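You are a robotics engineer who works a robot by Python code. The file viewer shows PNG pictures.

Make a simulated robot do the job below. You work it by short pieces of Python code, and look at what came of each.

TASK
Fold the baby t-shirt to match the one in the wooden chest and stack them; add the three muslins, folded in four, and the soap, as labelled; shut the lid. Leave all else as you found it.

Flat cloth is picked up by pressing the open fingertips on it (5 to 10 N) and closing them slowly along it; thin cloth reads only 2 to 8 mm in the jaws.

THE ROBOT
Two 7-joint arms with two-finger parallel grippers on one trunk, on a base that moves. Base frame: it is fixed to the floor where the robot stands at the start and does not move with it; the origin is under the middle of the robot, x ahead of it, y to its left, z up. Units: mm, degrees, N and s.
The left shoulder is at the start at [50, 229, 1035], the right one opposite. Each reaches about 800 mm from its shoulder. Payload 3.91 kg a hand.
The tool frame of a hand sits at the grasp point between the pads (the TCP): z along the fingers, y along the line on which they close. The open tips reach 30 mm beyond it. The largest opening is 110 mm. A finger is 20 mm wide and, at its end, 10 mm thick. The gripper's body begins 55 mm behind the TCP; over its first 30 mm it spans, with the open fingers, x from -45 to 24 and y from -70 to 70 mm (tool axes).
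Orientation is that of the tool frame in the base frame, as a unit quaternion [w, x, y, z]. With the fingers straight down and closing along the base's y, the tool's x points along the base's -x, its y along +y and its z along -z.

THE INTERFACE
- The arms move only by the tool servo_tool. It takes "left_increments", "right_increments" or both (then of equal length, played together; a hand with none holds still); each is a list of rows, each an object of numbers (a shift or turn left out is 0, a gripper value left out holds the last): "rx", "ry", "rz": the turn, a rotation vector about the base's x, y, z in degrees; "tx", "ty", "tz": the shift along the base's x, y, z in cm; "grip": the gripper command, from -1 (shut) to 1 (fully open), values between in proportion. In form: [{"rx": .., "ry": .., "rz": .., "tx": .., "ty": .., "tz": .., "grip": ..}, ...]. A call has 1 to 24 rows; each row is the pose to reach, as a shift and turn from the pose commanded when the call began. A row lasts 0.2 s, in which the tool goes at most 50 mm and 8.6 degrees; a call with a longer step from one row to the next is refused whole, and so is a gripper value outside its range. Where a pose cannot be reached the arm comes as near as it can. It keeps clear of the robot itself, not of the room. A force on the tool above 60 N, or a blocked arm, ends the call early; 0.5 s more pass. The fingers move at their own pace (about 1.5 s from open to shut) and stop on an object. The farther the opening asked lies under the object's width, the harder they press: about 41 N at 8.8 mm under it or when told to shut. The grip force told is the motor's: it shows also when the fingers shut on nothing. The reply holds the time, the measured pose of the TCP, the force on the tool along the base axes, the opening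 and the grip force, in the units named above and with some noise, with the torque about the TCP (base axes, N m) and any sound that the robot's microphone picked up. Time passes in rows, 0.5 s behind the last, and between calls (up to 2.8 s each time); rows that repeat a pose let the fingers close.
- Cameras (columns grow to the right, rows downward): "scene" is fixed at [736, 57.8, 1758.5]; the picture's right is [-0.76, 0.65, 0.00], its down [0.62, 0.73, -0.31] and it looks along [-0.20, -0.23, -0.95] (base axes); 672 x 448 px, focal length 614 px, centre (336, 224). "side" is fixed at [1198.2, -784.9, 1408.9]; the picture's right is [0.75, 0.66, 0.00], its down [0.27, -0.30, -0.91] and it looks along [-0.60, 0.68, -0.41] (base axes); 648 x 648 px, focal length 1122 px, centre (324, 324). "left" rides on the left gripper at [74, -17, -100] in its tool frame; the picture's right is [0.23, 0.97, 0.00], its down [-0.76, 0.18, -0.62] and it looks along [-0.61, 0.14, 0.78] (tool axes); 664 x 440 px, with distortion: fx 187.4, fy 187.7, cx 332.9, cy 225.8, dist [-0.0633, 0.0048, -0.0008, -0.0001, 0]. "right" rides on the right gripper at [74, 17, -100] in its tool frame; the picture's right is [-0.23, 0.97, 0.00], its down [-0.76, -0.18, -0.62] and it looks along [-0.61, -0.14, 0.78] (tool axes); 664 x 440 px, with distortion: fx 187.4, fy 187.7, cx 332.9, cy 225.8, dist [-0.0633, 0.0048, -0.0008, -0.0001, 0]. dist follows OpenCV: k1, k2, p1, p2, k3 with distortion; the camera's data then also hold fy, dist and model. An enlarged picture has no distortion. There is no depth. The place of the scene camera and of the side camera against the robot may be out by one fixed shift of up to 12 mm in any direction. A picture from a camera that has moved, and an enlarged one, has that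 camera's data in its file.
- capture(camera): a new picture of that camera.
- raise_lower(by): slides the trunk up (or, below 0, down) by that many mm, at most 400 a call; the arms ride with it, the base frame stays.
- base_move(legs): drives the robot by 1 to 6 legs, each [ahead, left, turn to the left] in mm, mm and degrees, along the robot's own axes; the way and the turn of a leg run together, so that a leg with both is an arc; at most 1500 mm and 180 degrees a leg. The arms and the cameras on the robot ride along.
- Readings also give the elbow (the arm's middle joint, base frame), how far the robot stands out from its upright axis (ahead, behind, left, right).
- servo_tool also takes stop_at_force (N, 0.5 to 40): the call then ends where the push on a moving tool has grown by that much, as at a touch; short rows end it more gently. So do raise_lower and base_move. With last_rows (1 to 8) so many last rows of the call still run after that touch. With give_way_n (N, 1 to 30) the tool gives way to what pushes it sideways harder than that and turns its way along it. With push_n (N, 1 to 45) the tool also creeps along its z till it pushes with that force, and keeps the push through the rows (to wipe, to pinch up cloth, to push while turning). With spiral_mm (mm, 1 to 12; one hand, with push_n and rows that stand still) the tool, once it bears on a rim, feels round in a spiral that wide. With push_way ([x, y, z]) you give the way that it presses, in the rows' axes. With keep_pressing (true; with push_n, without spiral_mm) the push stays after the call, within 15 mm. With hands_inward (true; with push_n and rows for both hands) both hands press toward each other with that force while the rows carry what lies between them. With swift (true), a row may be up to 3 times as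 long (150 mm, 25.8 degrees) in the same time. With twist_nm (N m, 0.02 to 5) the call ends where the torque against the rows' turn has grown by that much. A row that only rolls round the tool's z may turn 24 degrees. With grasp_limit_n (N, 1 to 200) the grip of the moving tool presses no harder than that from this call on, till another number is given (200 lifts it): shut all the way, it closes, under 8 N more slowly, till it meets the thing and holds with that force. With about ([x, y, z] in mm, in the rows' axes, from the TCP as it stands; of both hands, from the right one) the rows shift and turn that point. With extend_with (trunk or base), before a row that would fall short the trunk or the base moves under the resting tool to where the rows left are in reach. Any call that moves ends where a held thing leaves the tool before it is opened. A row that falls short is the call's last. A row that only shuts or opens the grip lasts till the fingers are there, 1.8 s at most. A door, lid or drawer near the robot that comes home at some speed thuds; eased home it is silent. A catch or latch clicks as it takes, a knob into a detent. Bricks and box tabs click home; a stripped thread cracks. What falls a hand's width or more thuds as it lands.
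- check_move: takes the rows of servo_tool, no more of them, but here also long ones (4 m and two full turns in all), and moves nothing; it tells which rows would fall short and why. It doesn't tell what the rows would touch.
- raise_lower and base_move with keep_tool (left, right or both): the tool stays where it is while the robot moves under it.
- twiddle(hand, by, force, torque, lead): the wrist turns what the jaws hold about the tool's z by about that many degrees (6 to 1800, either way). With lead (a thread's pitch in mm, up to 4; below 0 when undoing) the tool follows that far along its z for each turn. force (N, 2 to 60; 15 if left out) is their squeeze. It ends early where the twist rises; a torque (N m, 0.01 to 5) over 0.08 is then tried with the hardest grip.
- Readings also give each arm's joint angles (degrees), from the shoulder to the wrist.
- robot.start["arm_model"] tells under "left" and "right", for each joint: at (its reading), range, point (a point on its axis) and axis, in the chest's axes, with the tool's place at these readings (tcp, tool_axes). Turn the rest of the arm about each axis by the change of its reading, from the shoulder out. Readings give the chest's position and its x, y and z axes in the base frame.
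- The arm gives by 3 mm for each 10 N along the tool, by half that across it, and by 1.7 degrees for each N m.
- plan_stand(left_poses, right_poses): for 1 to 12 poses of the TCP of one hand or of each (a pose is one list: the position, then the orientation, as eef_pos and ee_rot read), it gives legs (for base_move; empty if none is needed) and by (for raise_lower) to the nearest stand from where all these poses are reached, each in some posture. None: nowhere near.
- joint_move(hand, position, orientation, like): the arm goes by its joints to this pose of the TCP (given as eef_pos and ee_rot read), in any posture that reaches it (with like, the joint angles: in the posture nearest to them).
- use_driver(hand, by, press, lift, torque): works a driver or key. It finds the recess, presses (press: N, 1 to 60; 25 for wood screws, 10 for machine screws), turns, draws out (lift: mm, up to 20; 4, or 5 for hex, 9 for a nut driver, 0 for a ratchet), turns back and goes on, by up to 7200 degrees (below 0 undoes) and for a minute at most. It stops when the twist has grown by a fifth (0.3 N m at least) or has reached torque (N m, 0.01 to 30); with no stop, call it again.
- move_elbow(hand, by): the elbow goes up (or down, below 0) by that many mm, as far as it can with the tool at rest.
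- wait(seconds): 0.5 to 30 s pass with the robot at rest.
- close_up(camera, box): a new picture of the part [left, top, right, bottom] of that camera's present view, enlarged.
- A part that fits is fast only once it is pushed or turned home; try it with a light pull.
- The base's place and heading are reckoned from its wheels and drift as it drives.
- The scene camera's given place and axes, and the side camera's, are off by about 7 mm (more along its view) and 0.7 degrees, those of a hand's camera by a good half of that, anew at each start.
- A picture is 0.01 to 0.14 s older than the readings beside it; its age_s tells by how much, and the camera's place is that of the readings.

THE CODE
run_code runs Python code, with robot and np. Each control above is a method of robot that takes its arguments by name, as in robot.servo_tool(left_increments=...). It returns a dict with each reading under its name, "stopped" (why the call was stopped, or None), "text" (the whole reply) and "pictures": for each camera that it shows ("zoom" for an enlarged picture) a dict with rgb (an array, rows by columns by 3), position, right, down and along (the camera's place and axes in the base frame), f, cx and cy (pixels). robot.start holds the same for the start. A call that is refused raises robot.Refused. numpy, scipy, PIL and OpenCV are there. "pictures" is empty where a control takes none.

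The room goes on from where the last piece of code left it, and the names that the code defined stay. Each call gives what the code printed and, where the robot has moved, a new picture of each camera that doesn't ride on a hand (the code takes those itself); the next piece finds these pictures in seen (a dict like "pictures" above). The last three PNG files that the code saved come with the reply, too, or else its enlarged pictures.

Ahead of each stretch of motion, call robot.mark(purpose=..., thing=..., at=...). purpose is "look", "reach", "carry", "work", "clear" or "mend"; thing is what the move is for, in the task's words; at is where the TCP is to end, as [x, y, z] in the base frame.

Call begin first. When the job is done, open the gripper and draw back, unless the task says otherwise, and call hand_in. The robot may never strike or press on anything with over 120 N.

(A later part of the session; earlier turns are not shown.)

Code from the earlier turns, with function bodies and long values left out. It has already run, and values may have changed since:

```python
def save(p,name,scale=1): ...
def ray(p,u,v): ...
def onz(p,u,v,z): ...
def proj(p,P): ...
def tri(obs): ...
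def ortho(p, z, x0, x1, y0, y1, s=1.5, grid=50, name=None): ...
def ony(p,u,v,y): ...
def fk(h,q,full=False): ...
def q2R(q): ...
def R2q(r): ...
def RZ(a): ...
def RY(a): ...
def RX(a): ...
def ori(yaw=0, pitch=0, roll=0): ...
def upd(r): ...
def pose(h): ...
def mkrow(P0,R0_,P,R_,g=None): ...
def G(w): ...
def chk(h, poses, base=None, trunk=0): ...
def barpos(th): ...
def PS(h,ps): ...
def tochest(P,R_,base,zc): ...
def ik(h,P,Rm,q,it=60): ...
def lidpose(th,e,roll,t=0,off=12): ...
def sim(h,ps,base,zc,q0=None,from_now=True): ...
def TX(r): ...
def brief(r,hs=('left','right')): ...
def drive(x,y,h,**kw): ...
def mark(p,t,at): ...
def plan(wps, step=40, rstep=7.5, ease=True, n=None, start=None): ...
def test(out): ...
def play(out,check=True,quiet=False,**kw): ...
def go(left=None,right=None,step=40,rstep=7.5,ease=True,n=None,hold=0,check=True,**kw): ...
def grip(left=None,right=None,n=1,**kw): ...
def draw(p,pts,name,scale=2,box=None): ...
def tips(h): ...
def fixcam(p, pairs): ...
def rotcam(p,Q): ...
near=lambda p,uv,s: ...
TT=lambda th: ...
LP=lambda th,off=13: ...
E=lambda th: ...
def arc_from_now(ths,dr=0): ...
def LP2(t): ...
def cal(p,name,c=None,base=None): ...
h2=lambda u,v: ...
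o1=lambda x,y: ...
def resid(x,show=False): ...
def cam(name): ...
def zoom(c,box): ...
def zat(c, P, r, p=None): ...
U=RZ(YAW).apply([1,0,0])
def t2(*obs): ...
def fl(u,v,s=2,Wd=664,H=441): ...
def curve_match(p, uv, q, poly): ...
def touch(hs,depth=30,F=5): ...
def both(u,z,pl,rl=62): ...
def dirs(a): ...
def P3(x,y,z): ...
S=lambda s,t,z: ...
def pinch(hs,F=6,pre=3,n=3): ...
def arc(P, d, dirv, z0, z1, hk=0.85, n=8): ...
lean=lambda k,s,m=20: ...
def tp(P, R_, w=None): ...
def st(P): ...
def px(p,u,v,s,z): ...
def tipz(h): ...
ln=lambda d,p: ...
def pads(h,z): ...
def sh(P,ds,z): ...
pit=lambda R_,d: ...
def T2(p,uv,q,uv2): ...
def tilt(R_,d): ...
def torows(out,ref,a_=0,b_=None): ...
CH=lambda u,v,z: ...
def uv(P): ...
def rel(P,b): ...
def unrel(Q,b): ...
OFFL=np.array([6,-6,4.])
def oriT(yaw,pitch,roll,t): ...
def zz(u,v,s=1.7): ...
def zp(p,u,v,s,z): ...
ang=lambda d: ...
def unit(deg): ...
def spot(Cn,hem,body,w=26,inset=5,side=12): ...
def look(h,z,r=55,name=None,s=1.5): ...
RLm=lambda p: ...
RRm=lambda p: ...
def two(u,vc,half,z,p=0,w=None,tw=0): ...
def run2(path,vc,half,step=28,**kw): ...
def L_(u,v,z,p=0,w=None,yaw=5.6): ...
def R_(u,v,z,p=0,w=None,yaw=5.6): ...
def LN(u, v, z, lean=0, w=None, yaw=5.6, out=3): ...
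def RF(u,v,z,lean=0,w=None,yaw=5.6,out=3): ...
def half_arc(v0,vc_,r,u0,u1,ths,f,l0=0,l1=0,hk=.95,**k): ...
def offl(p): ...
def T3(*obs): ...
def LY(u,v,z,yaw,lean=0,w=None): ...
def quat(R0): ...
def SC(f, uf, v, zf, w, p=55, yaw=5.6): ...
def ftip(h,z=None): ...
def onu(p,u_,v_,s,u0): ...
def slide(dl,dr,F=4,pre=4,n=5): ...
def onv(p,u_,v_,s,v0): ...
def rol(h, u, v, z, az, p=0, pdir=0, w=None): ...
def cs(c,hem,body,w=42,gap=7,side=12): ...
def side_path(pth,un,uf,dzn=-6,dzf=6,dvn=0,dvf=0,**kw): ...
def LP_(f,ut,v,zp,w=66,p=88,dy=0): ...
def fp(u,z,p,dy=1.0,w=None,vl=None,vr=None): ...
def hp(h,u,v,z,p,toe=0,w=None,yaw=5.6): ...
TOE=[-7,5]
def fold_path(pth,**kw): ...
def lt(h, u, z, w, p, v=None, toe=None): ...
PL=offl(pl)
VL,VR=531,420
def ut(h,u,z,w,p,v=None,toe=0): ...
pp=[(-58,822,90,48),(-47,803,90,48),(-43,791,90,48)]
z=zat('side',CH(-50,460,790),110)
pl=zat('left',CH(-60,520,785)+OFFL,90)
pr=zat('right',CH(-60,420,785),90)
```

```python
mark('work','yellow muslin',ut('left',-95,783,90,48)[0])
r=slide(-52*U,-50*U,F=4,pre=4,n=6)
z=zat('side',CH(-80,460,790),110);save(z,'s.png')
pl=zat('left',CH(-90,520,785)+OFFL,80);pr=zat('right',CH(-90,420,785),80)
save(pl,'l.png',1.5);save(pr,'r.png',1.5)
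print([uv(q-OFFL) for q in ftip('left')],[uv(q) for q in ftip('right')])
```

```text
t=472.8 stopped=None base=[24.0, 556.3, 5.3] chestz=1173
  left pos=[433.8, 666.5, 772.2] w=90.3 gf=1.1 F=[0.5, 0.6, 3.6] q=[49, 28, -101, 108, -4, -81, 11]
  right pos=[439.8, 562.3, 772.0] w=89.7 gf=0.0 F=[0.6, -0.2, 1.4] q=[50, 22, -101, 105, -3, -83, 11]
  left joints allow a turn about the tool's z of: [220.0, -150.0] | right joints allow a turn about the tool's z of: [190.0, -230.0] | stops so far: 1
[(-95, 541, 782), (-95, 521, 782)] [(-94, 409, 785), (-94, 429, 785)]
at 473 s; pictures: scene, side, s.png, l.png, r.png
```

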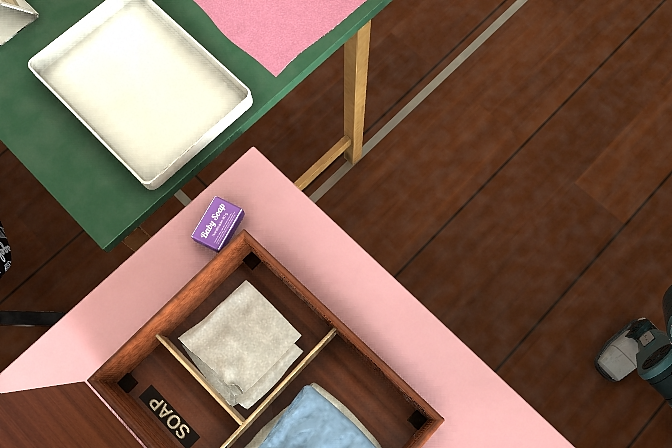

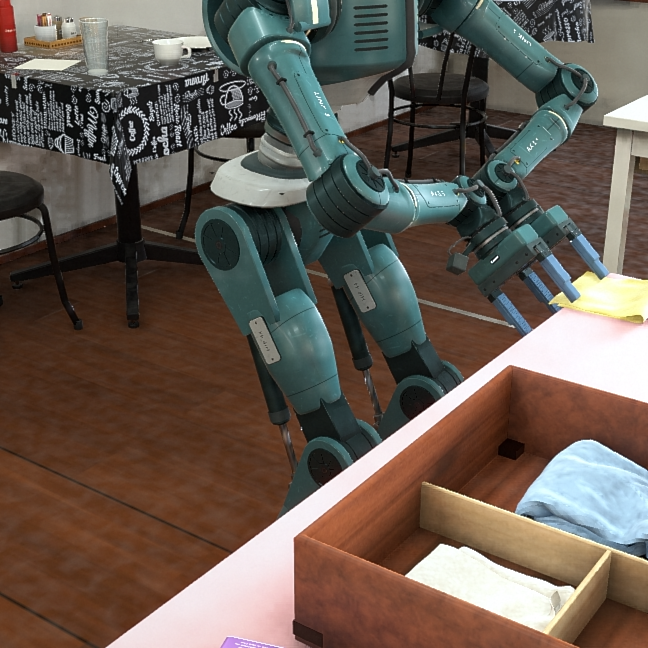

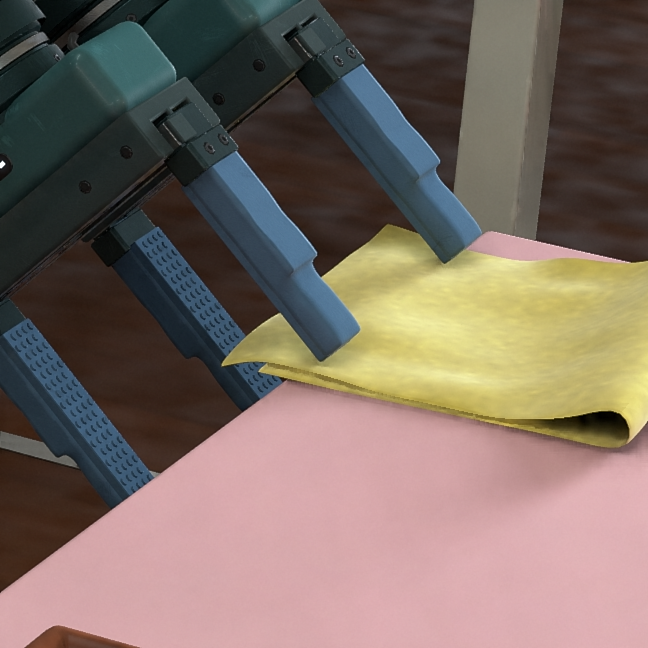

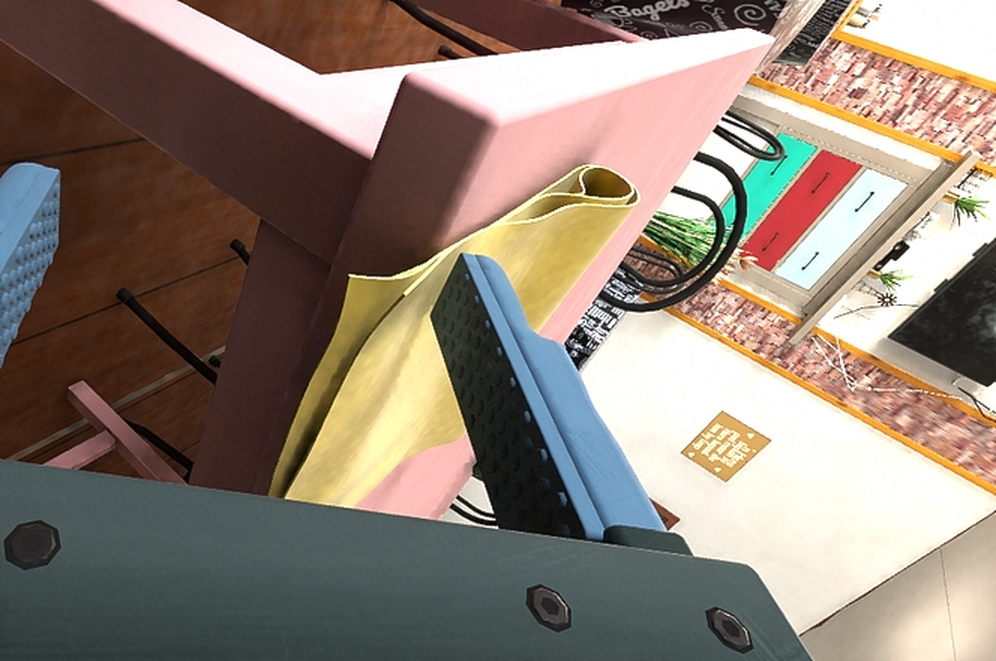

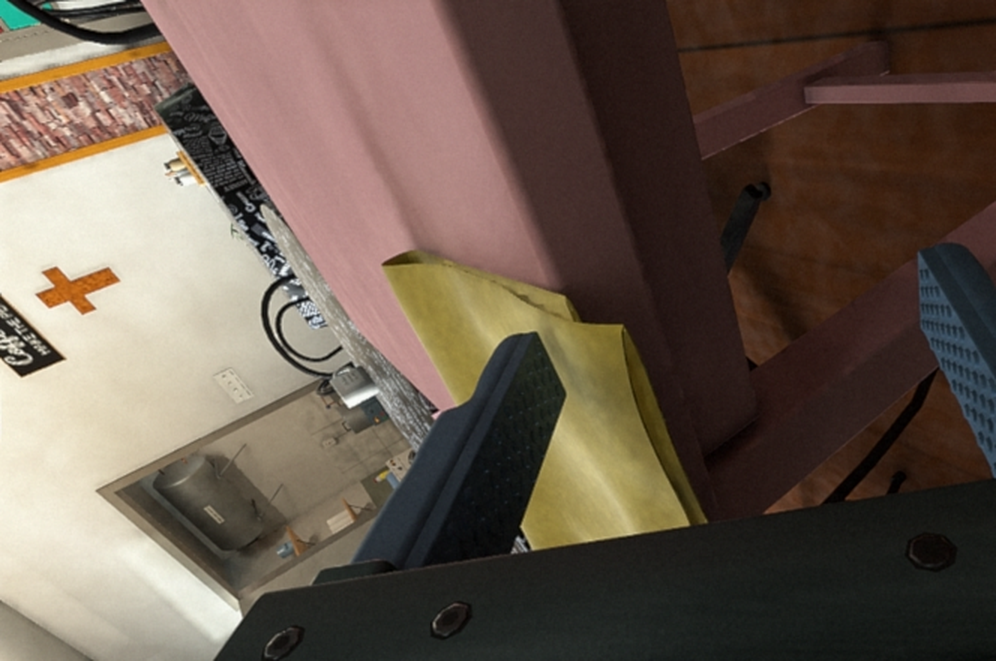

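```python
PL=offl(pl)
print('L top',onv(PL,350,275,1.5,551),'crease',uv(px(PL,590,166,1.5,781)),'edge',uv(px(PL,497,125,1.5,780)))
print('R top',onv(pr,623,325,1.5,409),'bot',onv(pr,566,297,1.5,405),uv(px(pr,566,297,1.5,781)),'crease',uv(px(pr,412,251,1.5,781)),'edge',uv(px(pr,510,190,1.5,780)))
for q in [(260,372),(283,382),(222,365),(625,446),(322,360)]: print('S',uv(px(z,*q,1,781)))
pl2=zat('left',CH(-115,535,778)+OFFL,30);save(pl2,'l.png',1.5)
pr2=zat('right',CH(-115,415,778),30);save(pr2,'r.png',1.5)
```

```text
L top (-143, 551, 778) crease (-3, 546, 781) edge (-109, 574, 780)
R top (-118, 409, 776) bot (-99, 405, 778) (-106, 402, 781) crease (23, 412, 781) edge (-99, 379, 780)
S (-120, 406, 781)
S (-110, 402, 781)
S (-133, 404, 781)
S (2, 418, 781)
S (-108, 428, 781)
at 473 s; pictures: l.png, r.png
```

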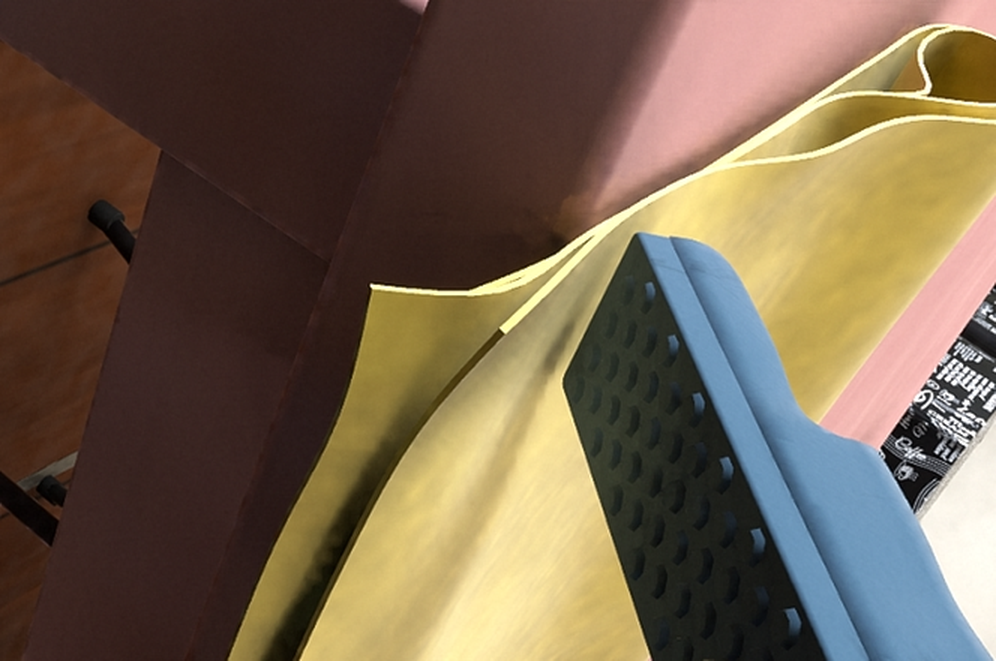

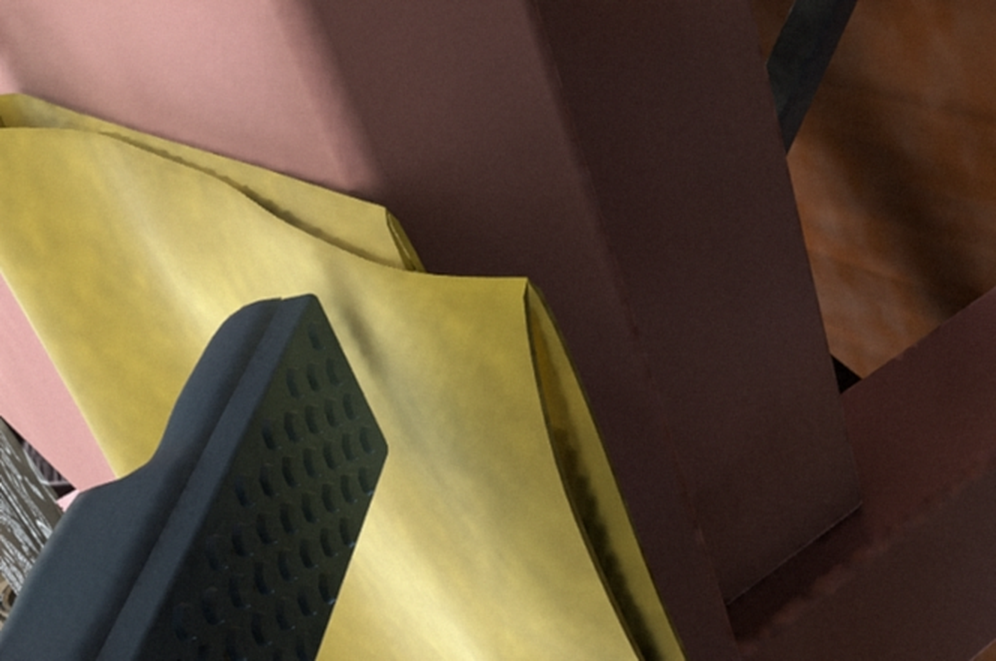

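```python
mark('mend','yellow muslin',ut('right',-94,781,90,48)[0])
r=go(right=[ut('right',-86,791,None or 90,48,422),ut('right',-73,790,90,48,422),ut('right',-71,782,90,48,422)],step=10)
d=-23*U
r=brief(robot.servo_tool(right_increments=[dict(tx=0.)]*3+[dict(tx=float(d[0]*(i+1)/4/10),ty=float(d[1]*(i+1)/4/10)) for i in range(4)],push_n=5.5,push_way=[0,0,-1]))
z=zat('side',CH(-80,460,790),110);save(z,'s.png')
pl=zat('left',CH(-90,520,785)+OFFL,80);pr=zat('right',CH(-90,420,785),80)
save(pl,'l.png',1.5);save(pr,'r.png',1.5)
print([uv(q-OFFL) for q in ftip('left')],[uv(q) for q in ftip('right')])
```

```text
t=474.2 stopped=None base=[24.0, 556.3, 5.3] chestz=1173
  right pos=[463.1, 567.4, 770.1] w=90.1 gf=1.3 F=[0.1, -0.1, 4.6] q=[50, 21, -100, 101, -2, -80, 9]
  right joints allow a turn about the tool's z of: [190.0, -220.0] | stops so far: 1
t=476.0 stopped=None base=[24.0, 556.3, 5.3] chestz=1173
  left pos=[433.3, 666.3, 772.2] w=90.3 gf=0.7 F=[0.3, 0.6, 3.5] q=[49, 28, -101, 108, -4, -81, 11]
  right pos=[440.6, 565.4, 769.9] w=90.1 gf=1.1 F=[1.3, 0.4, 4.5] q=[49, 21, -101, 104, -4, -83, 10]
  right joints allow a turn about the tool's z of: [180.0, -230.0] | stops so far: 1
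[(-95, 541, 782), (-95, 521, 782)] [(-93, 412, 784), (-92, 432, 784)]
at 476 s; pictures: scene, side, s.png, l.png, r.png
```

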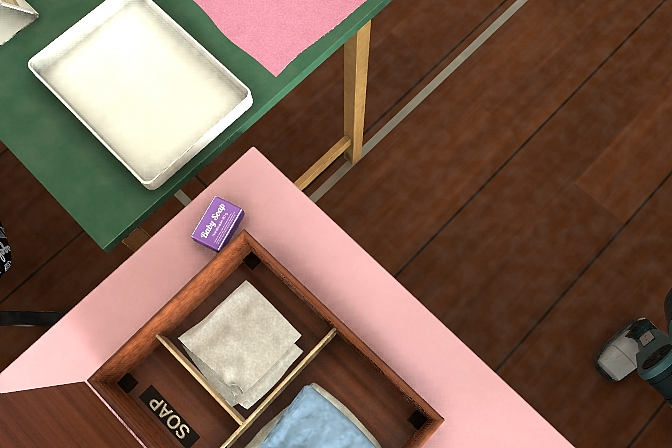

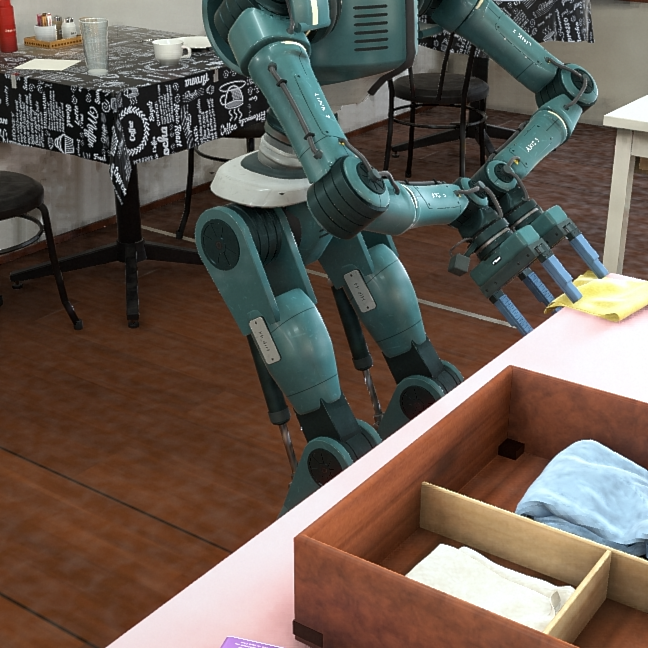

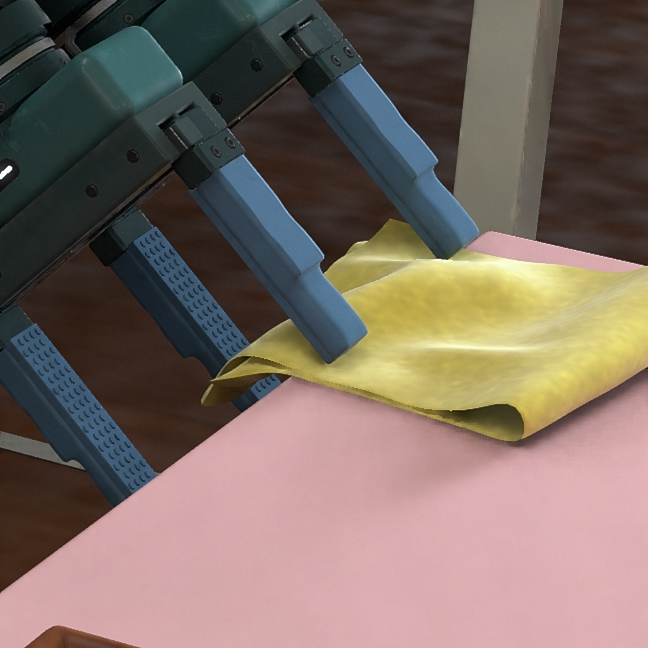

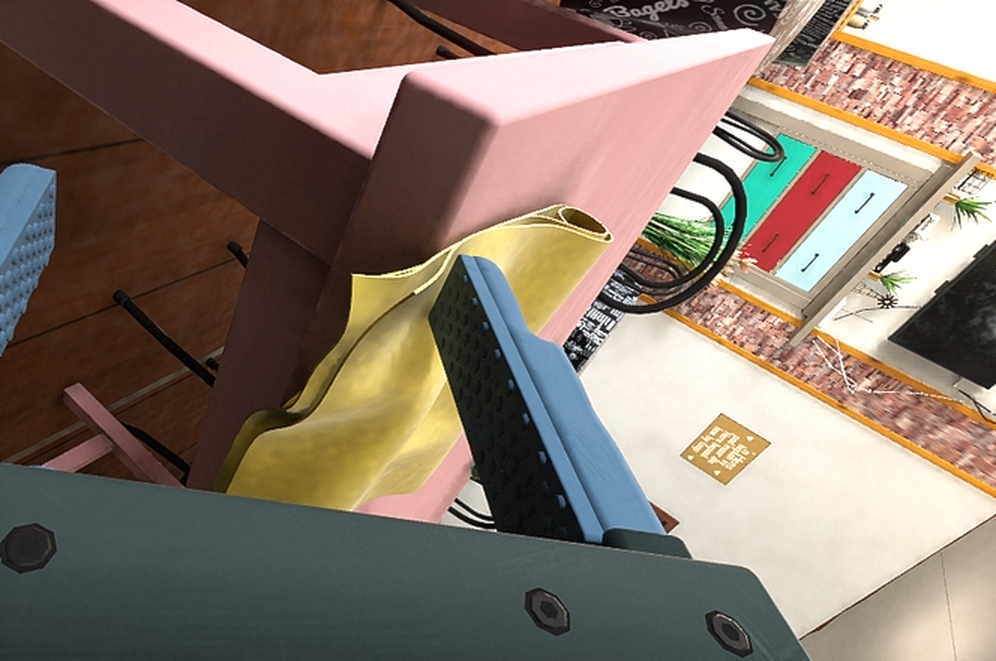

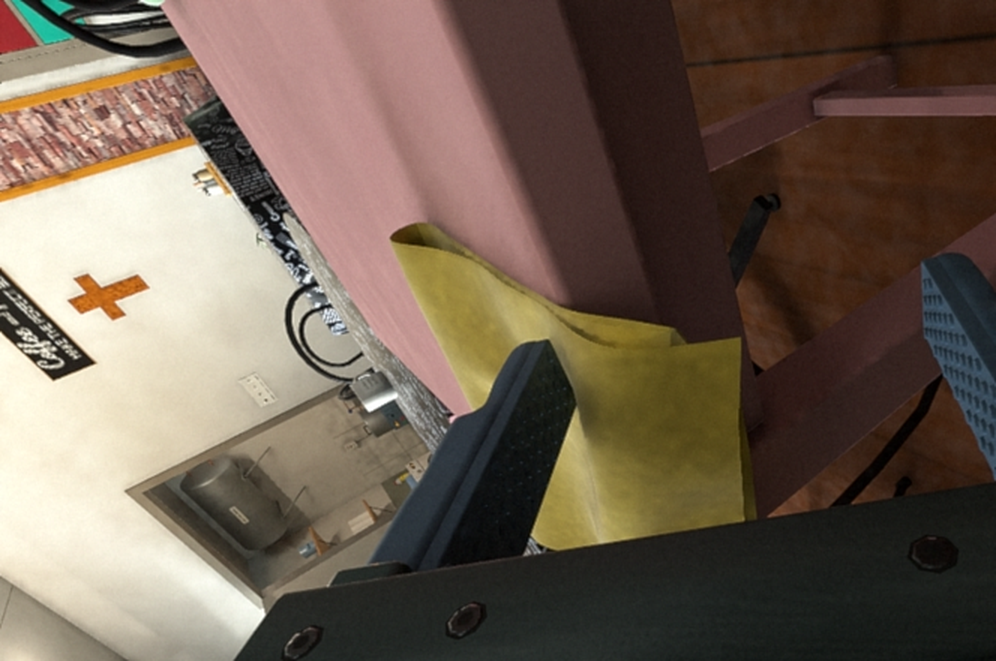

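```python
VL,VR=533,420
mark('reach','yellow muslin',lt('left',-108,780,14,76,toe=0)[0])
ppl=[(-140,724,90,58),(-121,740,76,70),(-111,760,50,75),(-108,779,16,76)]
def interp_rows(h,pp,du=0,n=9):
    A=np.array(pp,float);t=np.linspace(0,len(pp)-1,n)
    return [lt(h,*(np.array([np.interp(x,range(len(pp)),A[:,k]) for k in range(4)])+[du,0,0,0]),toe=0) for x in t]
cur=[(-155,716,90,48)]
out={'left':interp_rows('left',cur+ppl,0,11)[1:],'right':interp_rows('right',cur+ppl,2,11)[1:]}
r=play(out)
z=zat('side',CH(-80,460,790),110);save(z,'s.png')
pl=look('left',782,50);pr=look('right',780,50)
```

```text
t=478.3 stopped=None base=[24.0, 556.3, 5.3] chestz=1173
  left pos=[445.6, 671.3, 796.2] w=16.4 gf=0.0 F=[-0.7, 1.0, -0.3] q=[46, 25, -108, 102, -36, -88, 22]
  right pos=[452.1, 563.8, 791.8] w=16.2 gf=0.0 F=[0.9, 0.6, 2.7] q=[46, 19, -109, 98, -34, -90, 22]
  left joints allow a turn about the tool's z of: [220.0, -180.0] | right joints allow a turn about the tool's z of: [180.0, -220.0] | stops so far: 1
at 478 s; pictures: scene, side, s.png, l.png, r.png
```

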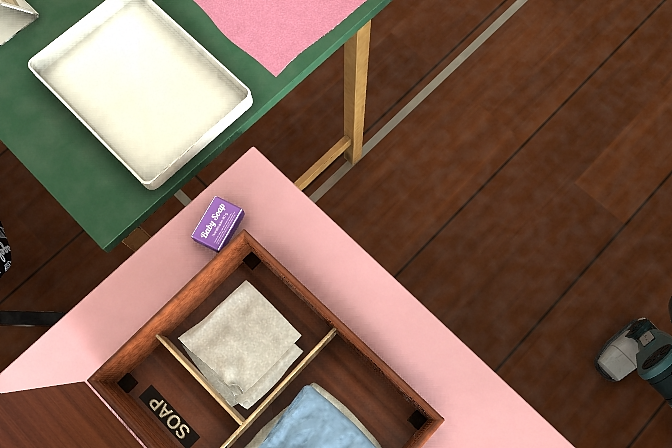

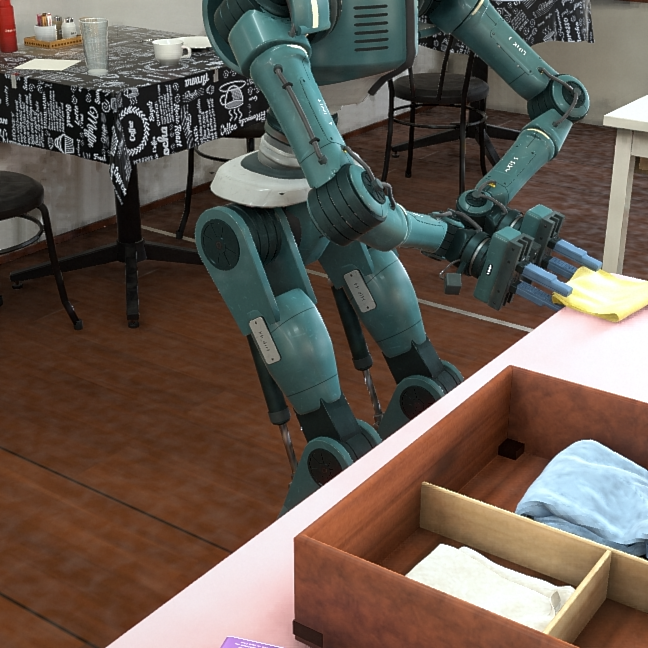

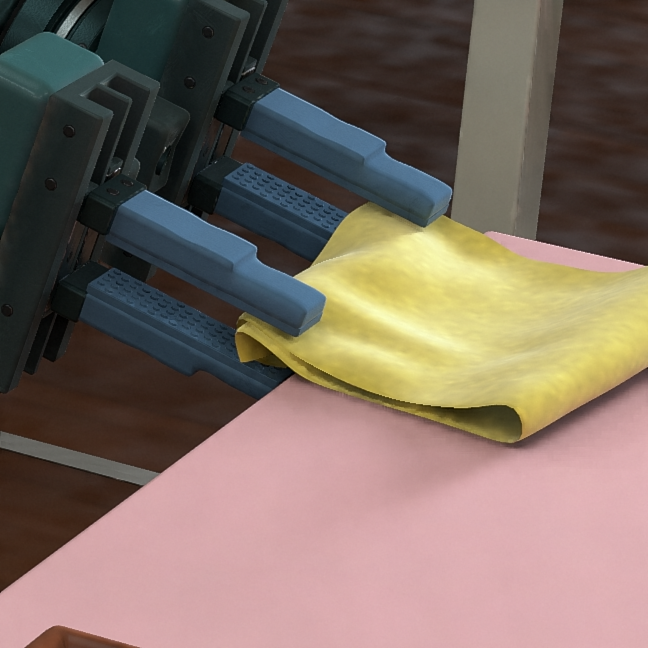

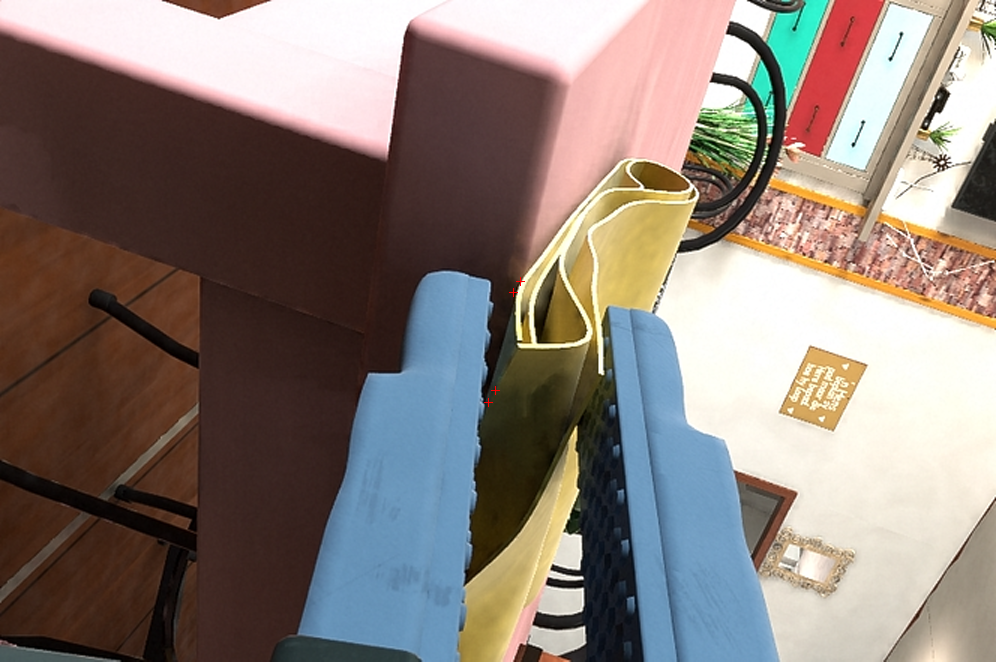

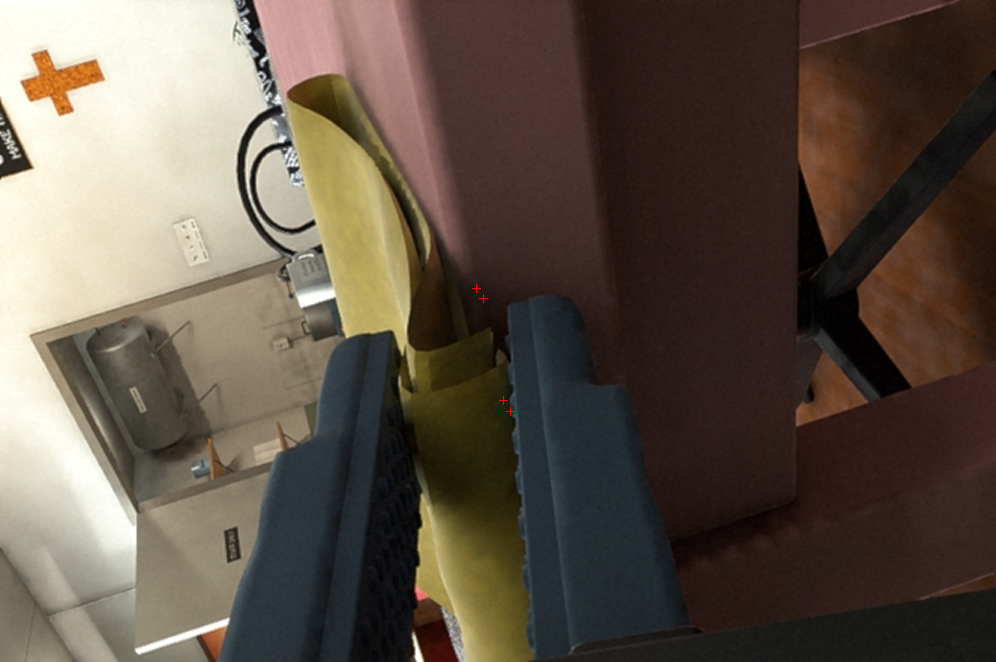

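```python
mark('mend','yellow muslin',lt('left',-125,781,30,88,toe=0)[0])
pp=[(-113,780,26,80),(-120,781,30,85),(-126,782,30,88)]
r=go(left=[lt('left',*q,toe=0) for q in pp],right=[lt('right',q[0]+1,*q[1:],toe=0) for q in pp],step=6,rstep=4)
z=zat('side',CH(-80,460,790),110);save(z,'s.png')
pl=look('left',782,50);pr=look('right',780,50)
```

```text
t=479.8 stopped=None base=[24.0, 556.3, 5.3] chestz=1174
  left pos=[424.7, 667.7, 801.8] w=30.2 gf=0.3 F=[-1.4, 0.7, -0.1] q=[43, 23, -113, 97, -49, -96, 26]
  right pos=[430.5, 561.6, 798.1] w=30.0 gf=0.1 F=[1.2, 0.9, 3.2] q=[43, 16, -114, 93, -48, -98, 26]
  left joints allow a turn about the tool's z of: [220.0, -160.0] | right joints allow a turn about the tool's z of: [160.0, -220.0] | stops so far: 1
at 480 s; pictures: scene, side, s.png, l.png, r.png
```

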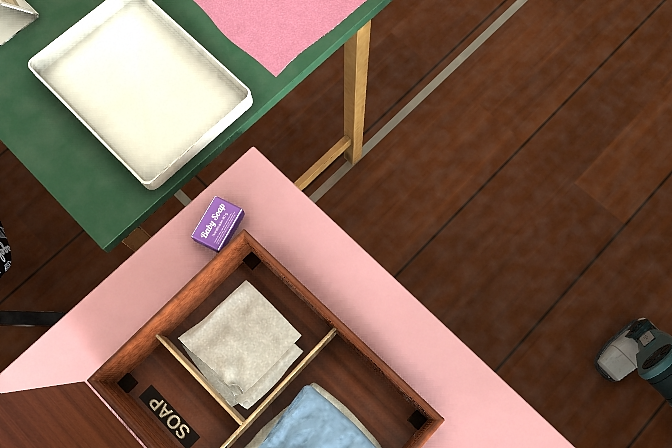

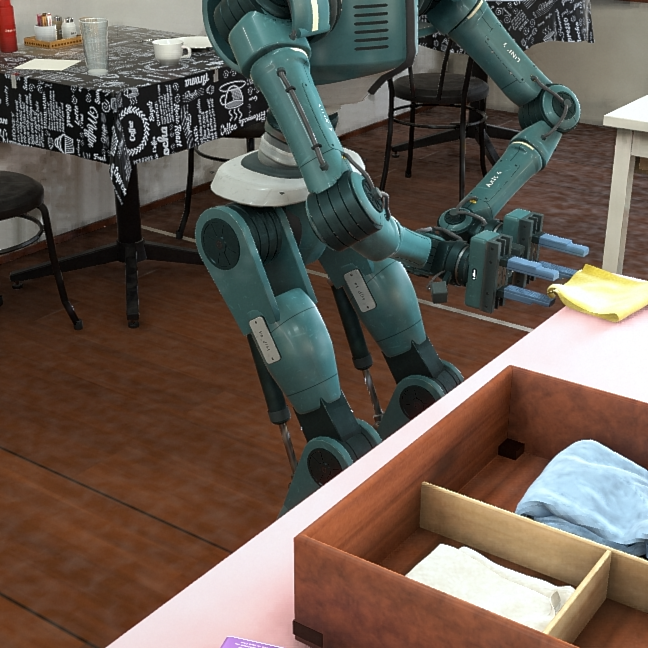

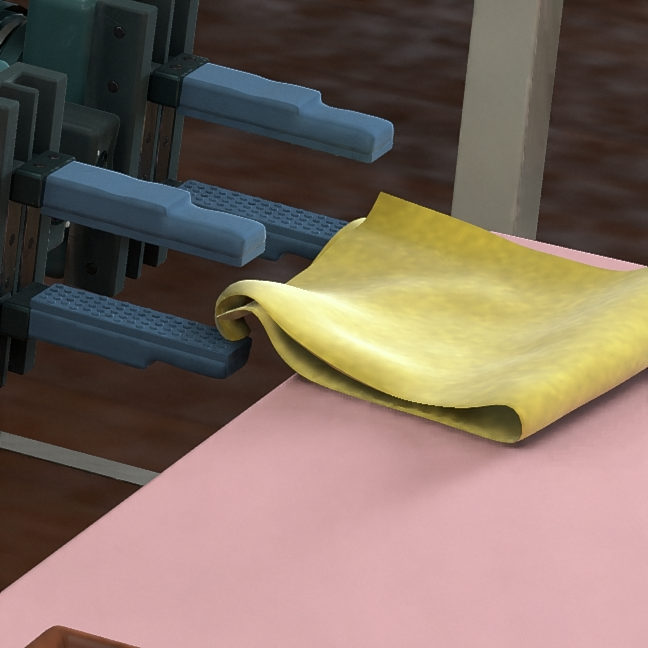

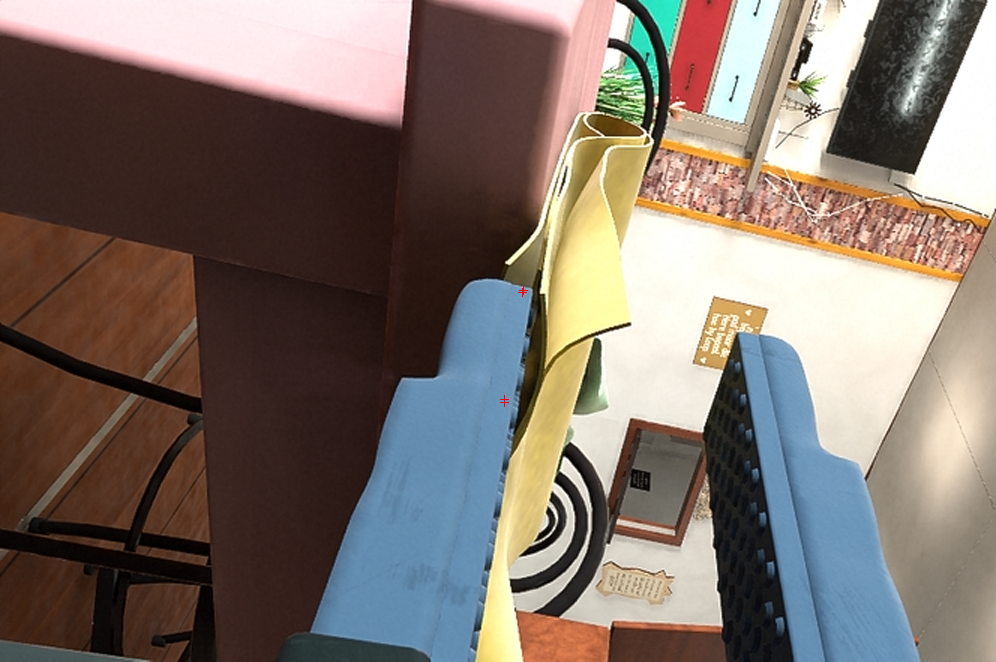

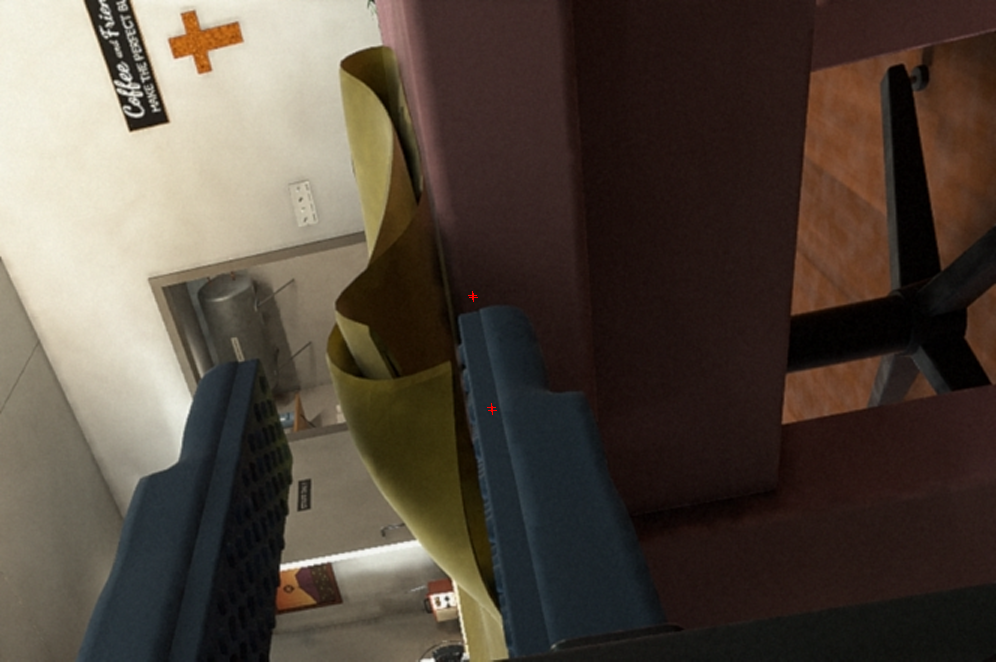

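```python
ppl=[(-124,774,30,90),(-116,771,30,92),(-109,771,30,92)]
ppr=[(-131,780,36,90),(-135,772,44,92),(-132,756,54,94)]
r=go(left=[lt('left',*q,toe=0) for q in ppl],right=[lt('right',*q,toe=0) for q in ppr],step=7,rstep=4)
z=zat('side',CH(-80,460,790),110);save(z,'s.png')
pl=look('left',782,50);pr=look('right',775,50)
```

```text
t=481.2 stopped=None base=[24.0, 556.3, 5.3] chestz=1173
  left pos=[441.2, 670.0, 788.9] w=30.2 gf=0.0 F=[-1.1, 1.2, -0.3] q=[42, 21, -113, 90, -52, -95, 31]
  right pos=[422.7, 560.7, 780.5] w=54.2 gf=0.1 F=[1.3, 1.0, 3.4] q=[38, 14, -113, 85, -56, -98, 29]
  left joints allow a turn about the tool's z of: [220.0, -150.0] | right joints allow a turn about the tool's z of: [140.0, -160.0] | stops so far: 1
at 481 s; pictures: scene, side, s.png, l.png, r.png
```

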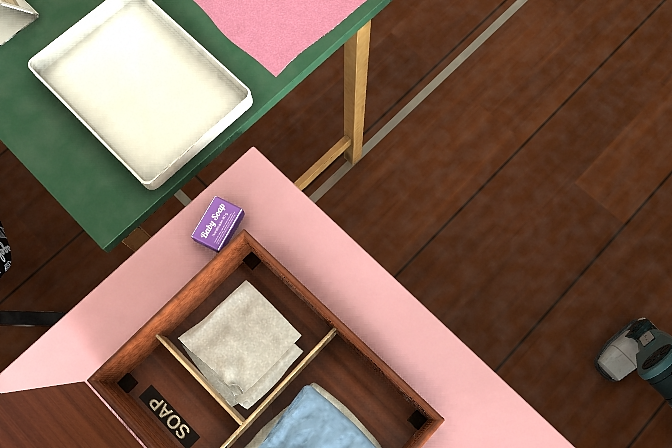

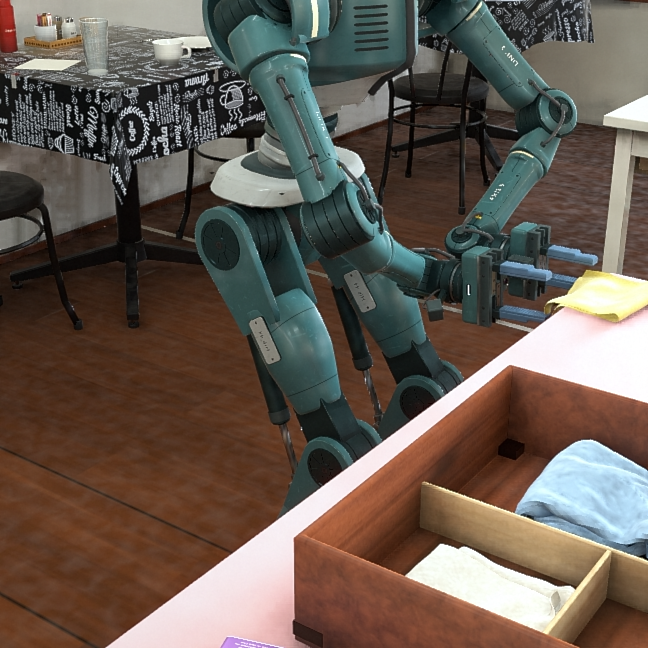

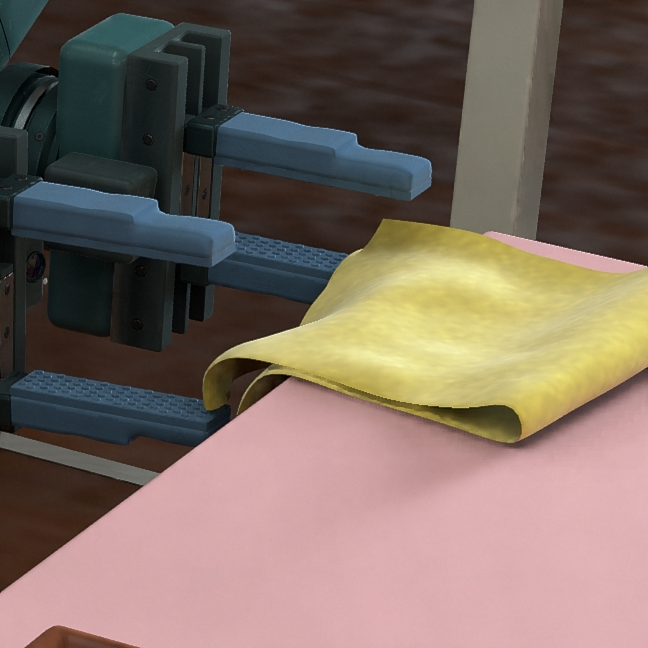

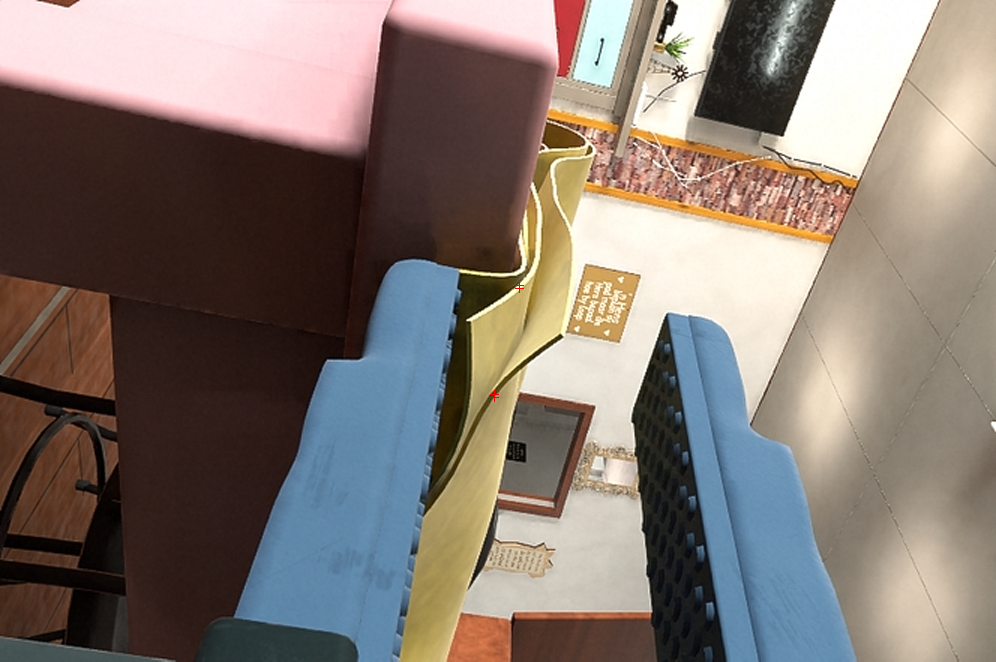

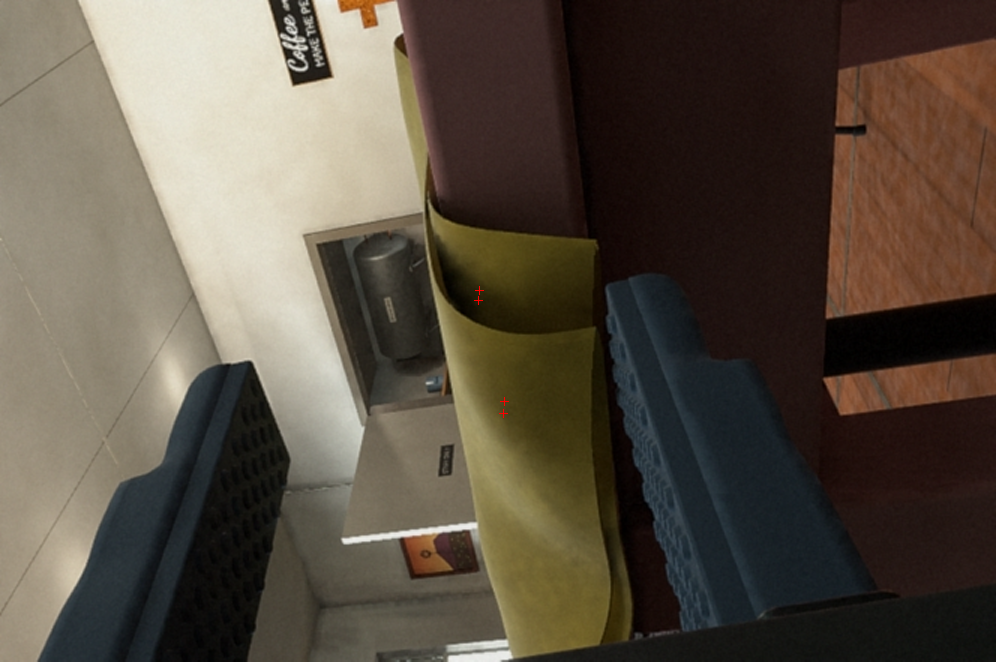

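```python
ppr=[(-130,748,56,98),(-116,747,56,100),(-103,748,56,100),(-105,757,52,98),(-111,768,44,94),(-119,780,36,90),(-121,783,34,88)]
ppl=[(-111,771,30,92),(-114,771,30,92),(-117,771,30,92),(-119,771,30,92),(-120,772,30,92),(-121,773,30,92),(-121,774,30,92)]
mark('mend','yellow muslin',lt('right',-121,783,34,88,toe=0)[0])
r=go(left=[lt('left',*q,toe=0) for q in ppl],right=[lt('right',*q,toe=0) for q in ppr],step=9,rstep=4)
z=zat('side',CH(-80,460,790),110);save(z,'s.png')
pl=look('left',778,50);pr=look('right',783,50)
```

```text
t=483.5 stopped=None base=[24.0, 556.3, 5.3] chestz=1173
  left pos=[429.7, 668.6, 791.9] w=30.2 gf=0.0 F=[-1.4, 0.7, -0.2] q=[42, 21, -113, 91, -53, -96, 30]
  right pos=[435.5, 562.5, 801.8] w=35.7 gf=0.1 F=[1.1, 0.8, 3.1] q=[41, 18, -110, 94, -49, -95, 24]
  left joints allow a turn about the tool's z of: [220.0, -150.0] | right joints allow a turn about the tool's z of: [160.0, -220.0] | stops so far: 1
at 484 s; pictures: scene, side, s.png, l.png, r.png
```

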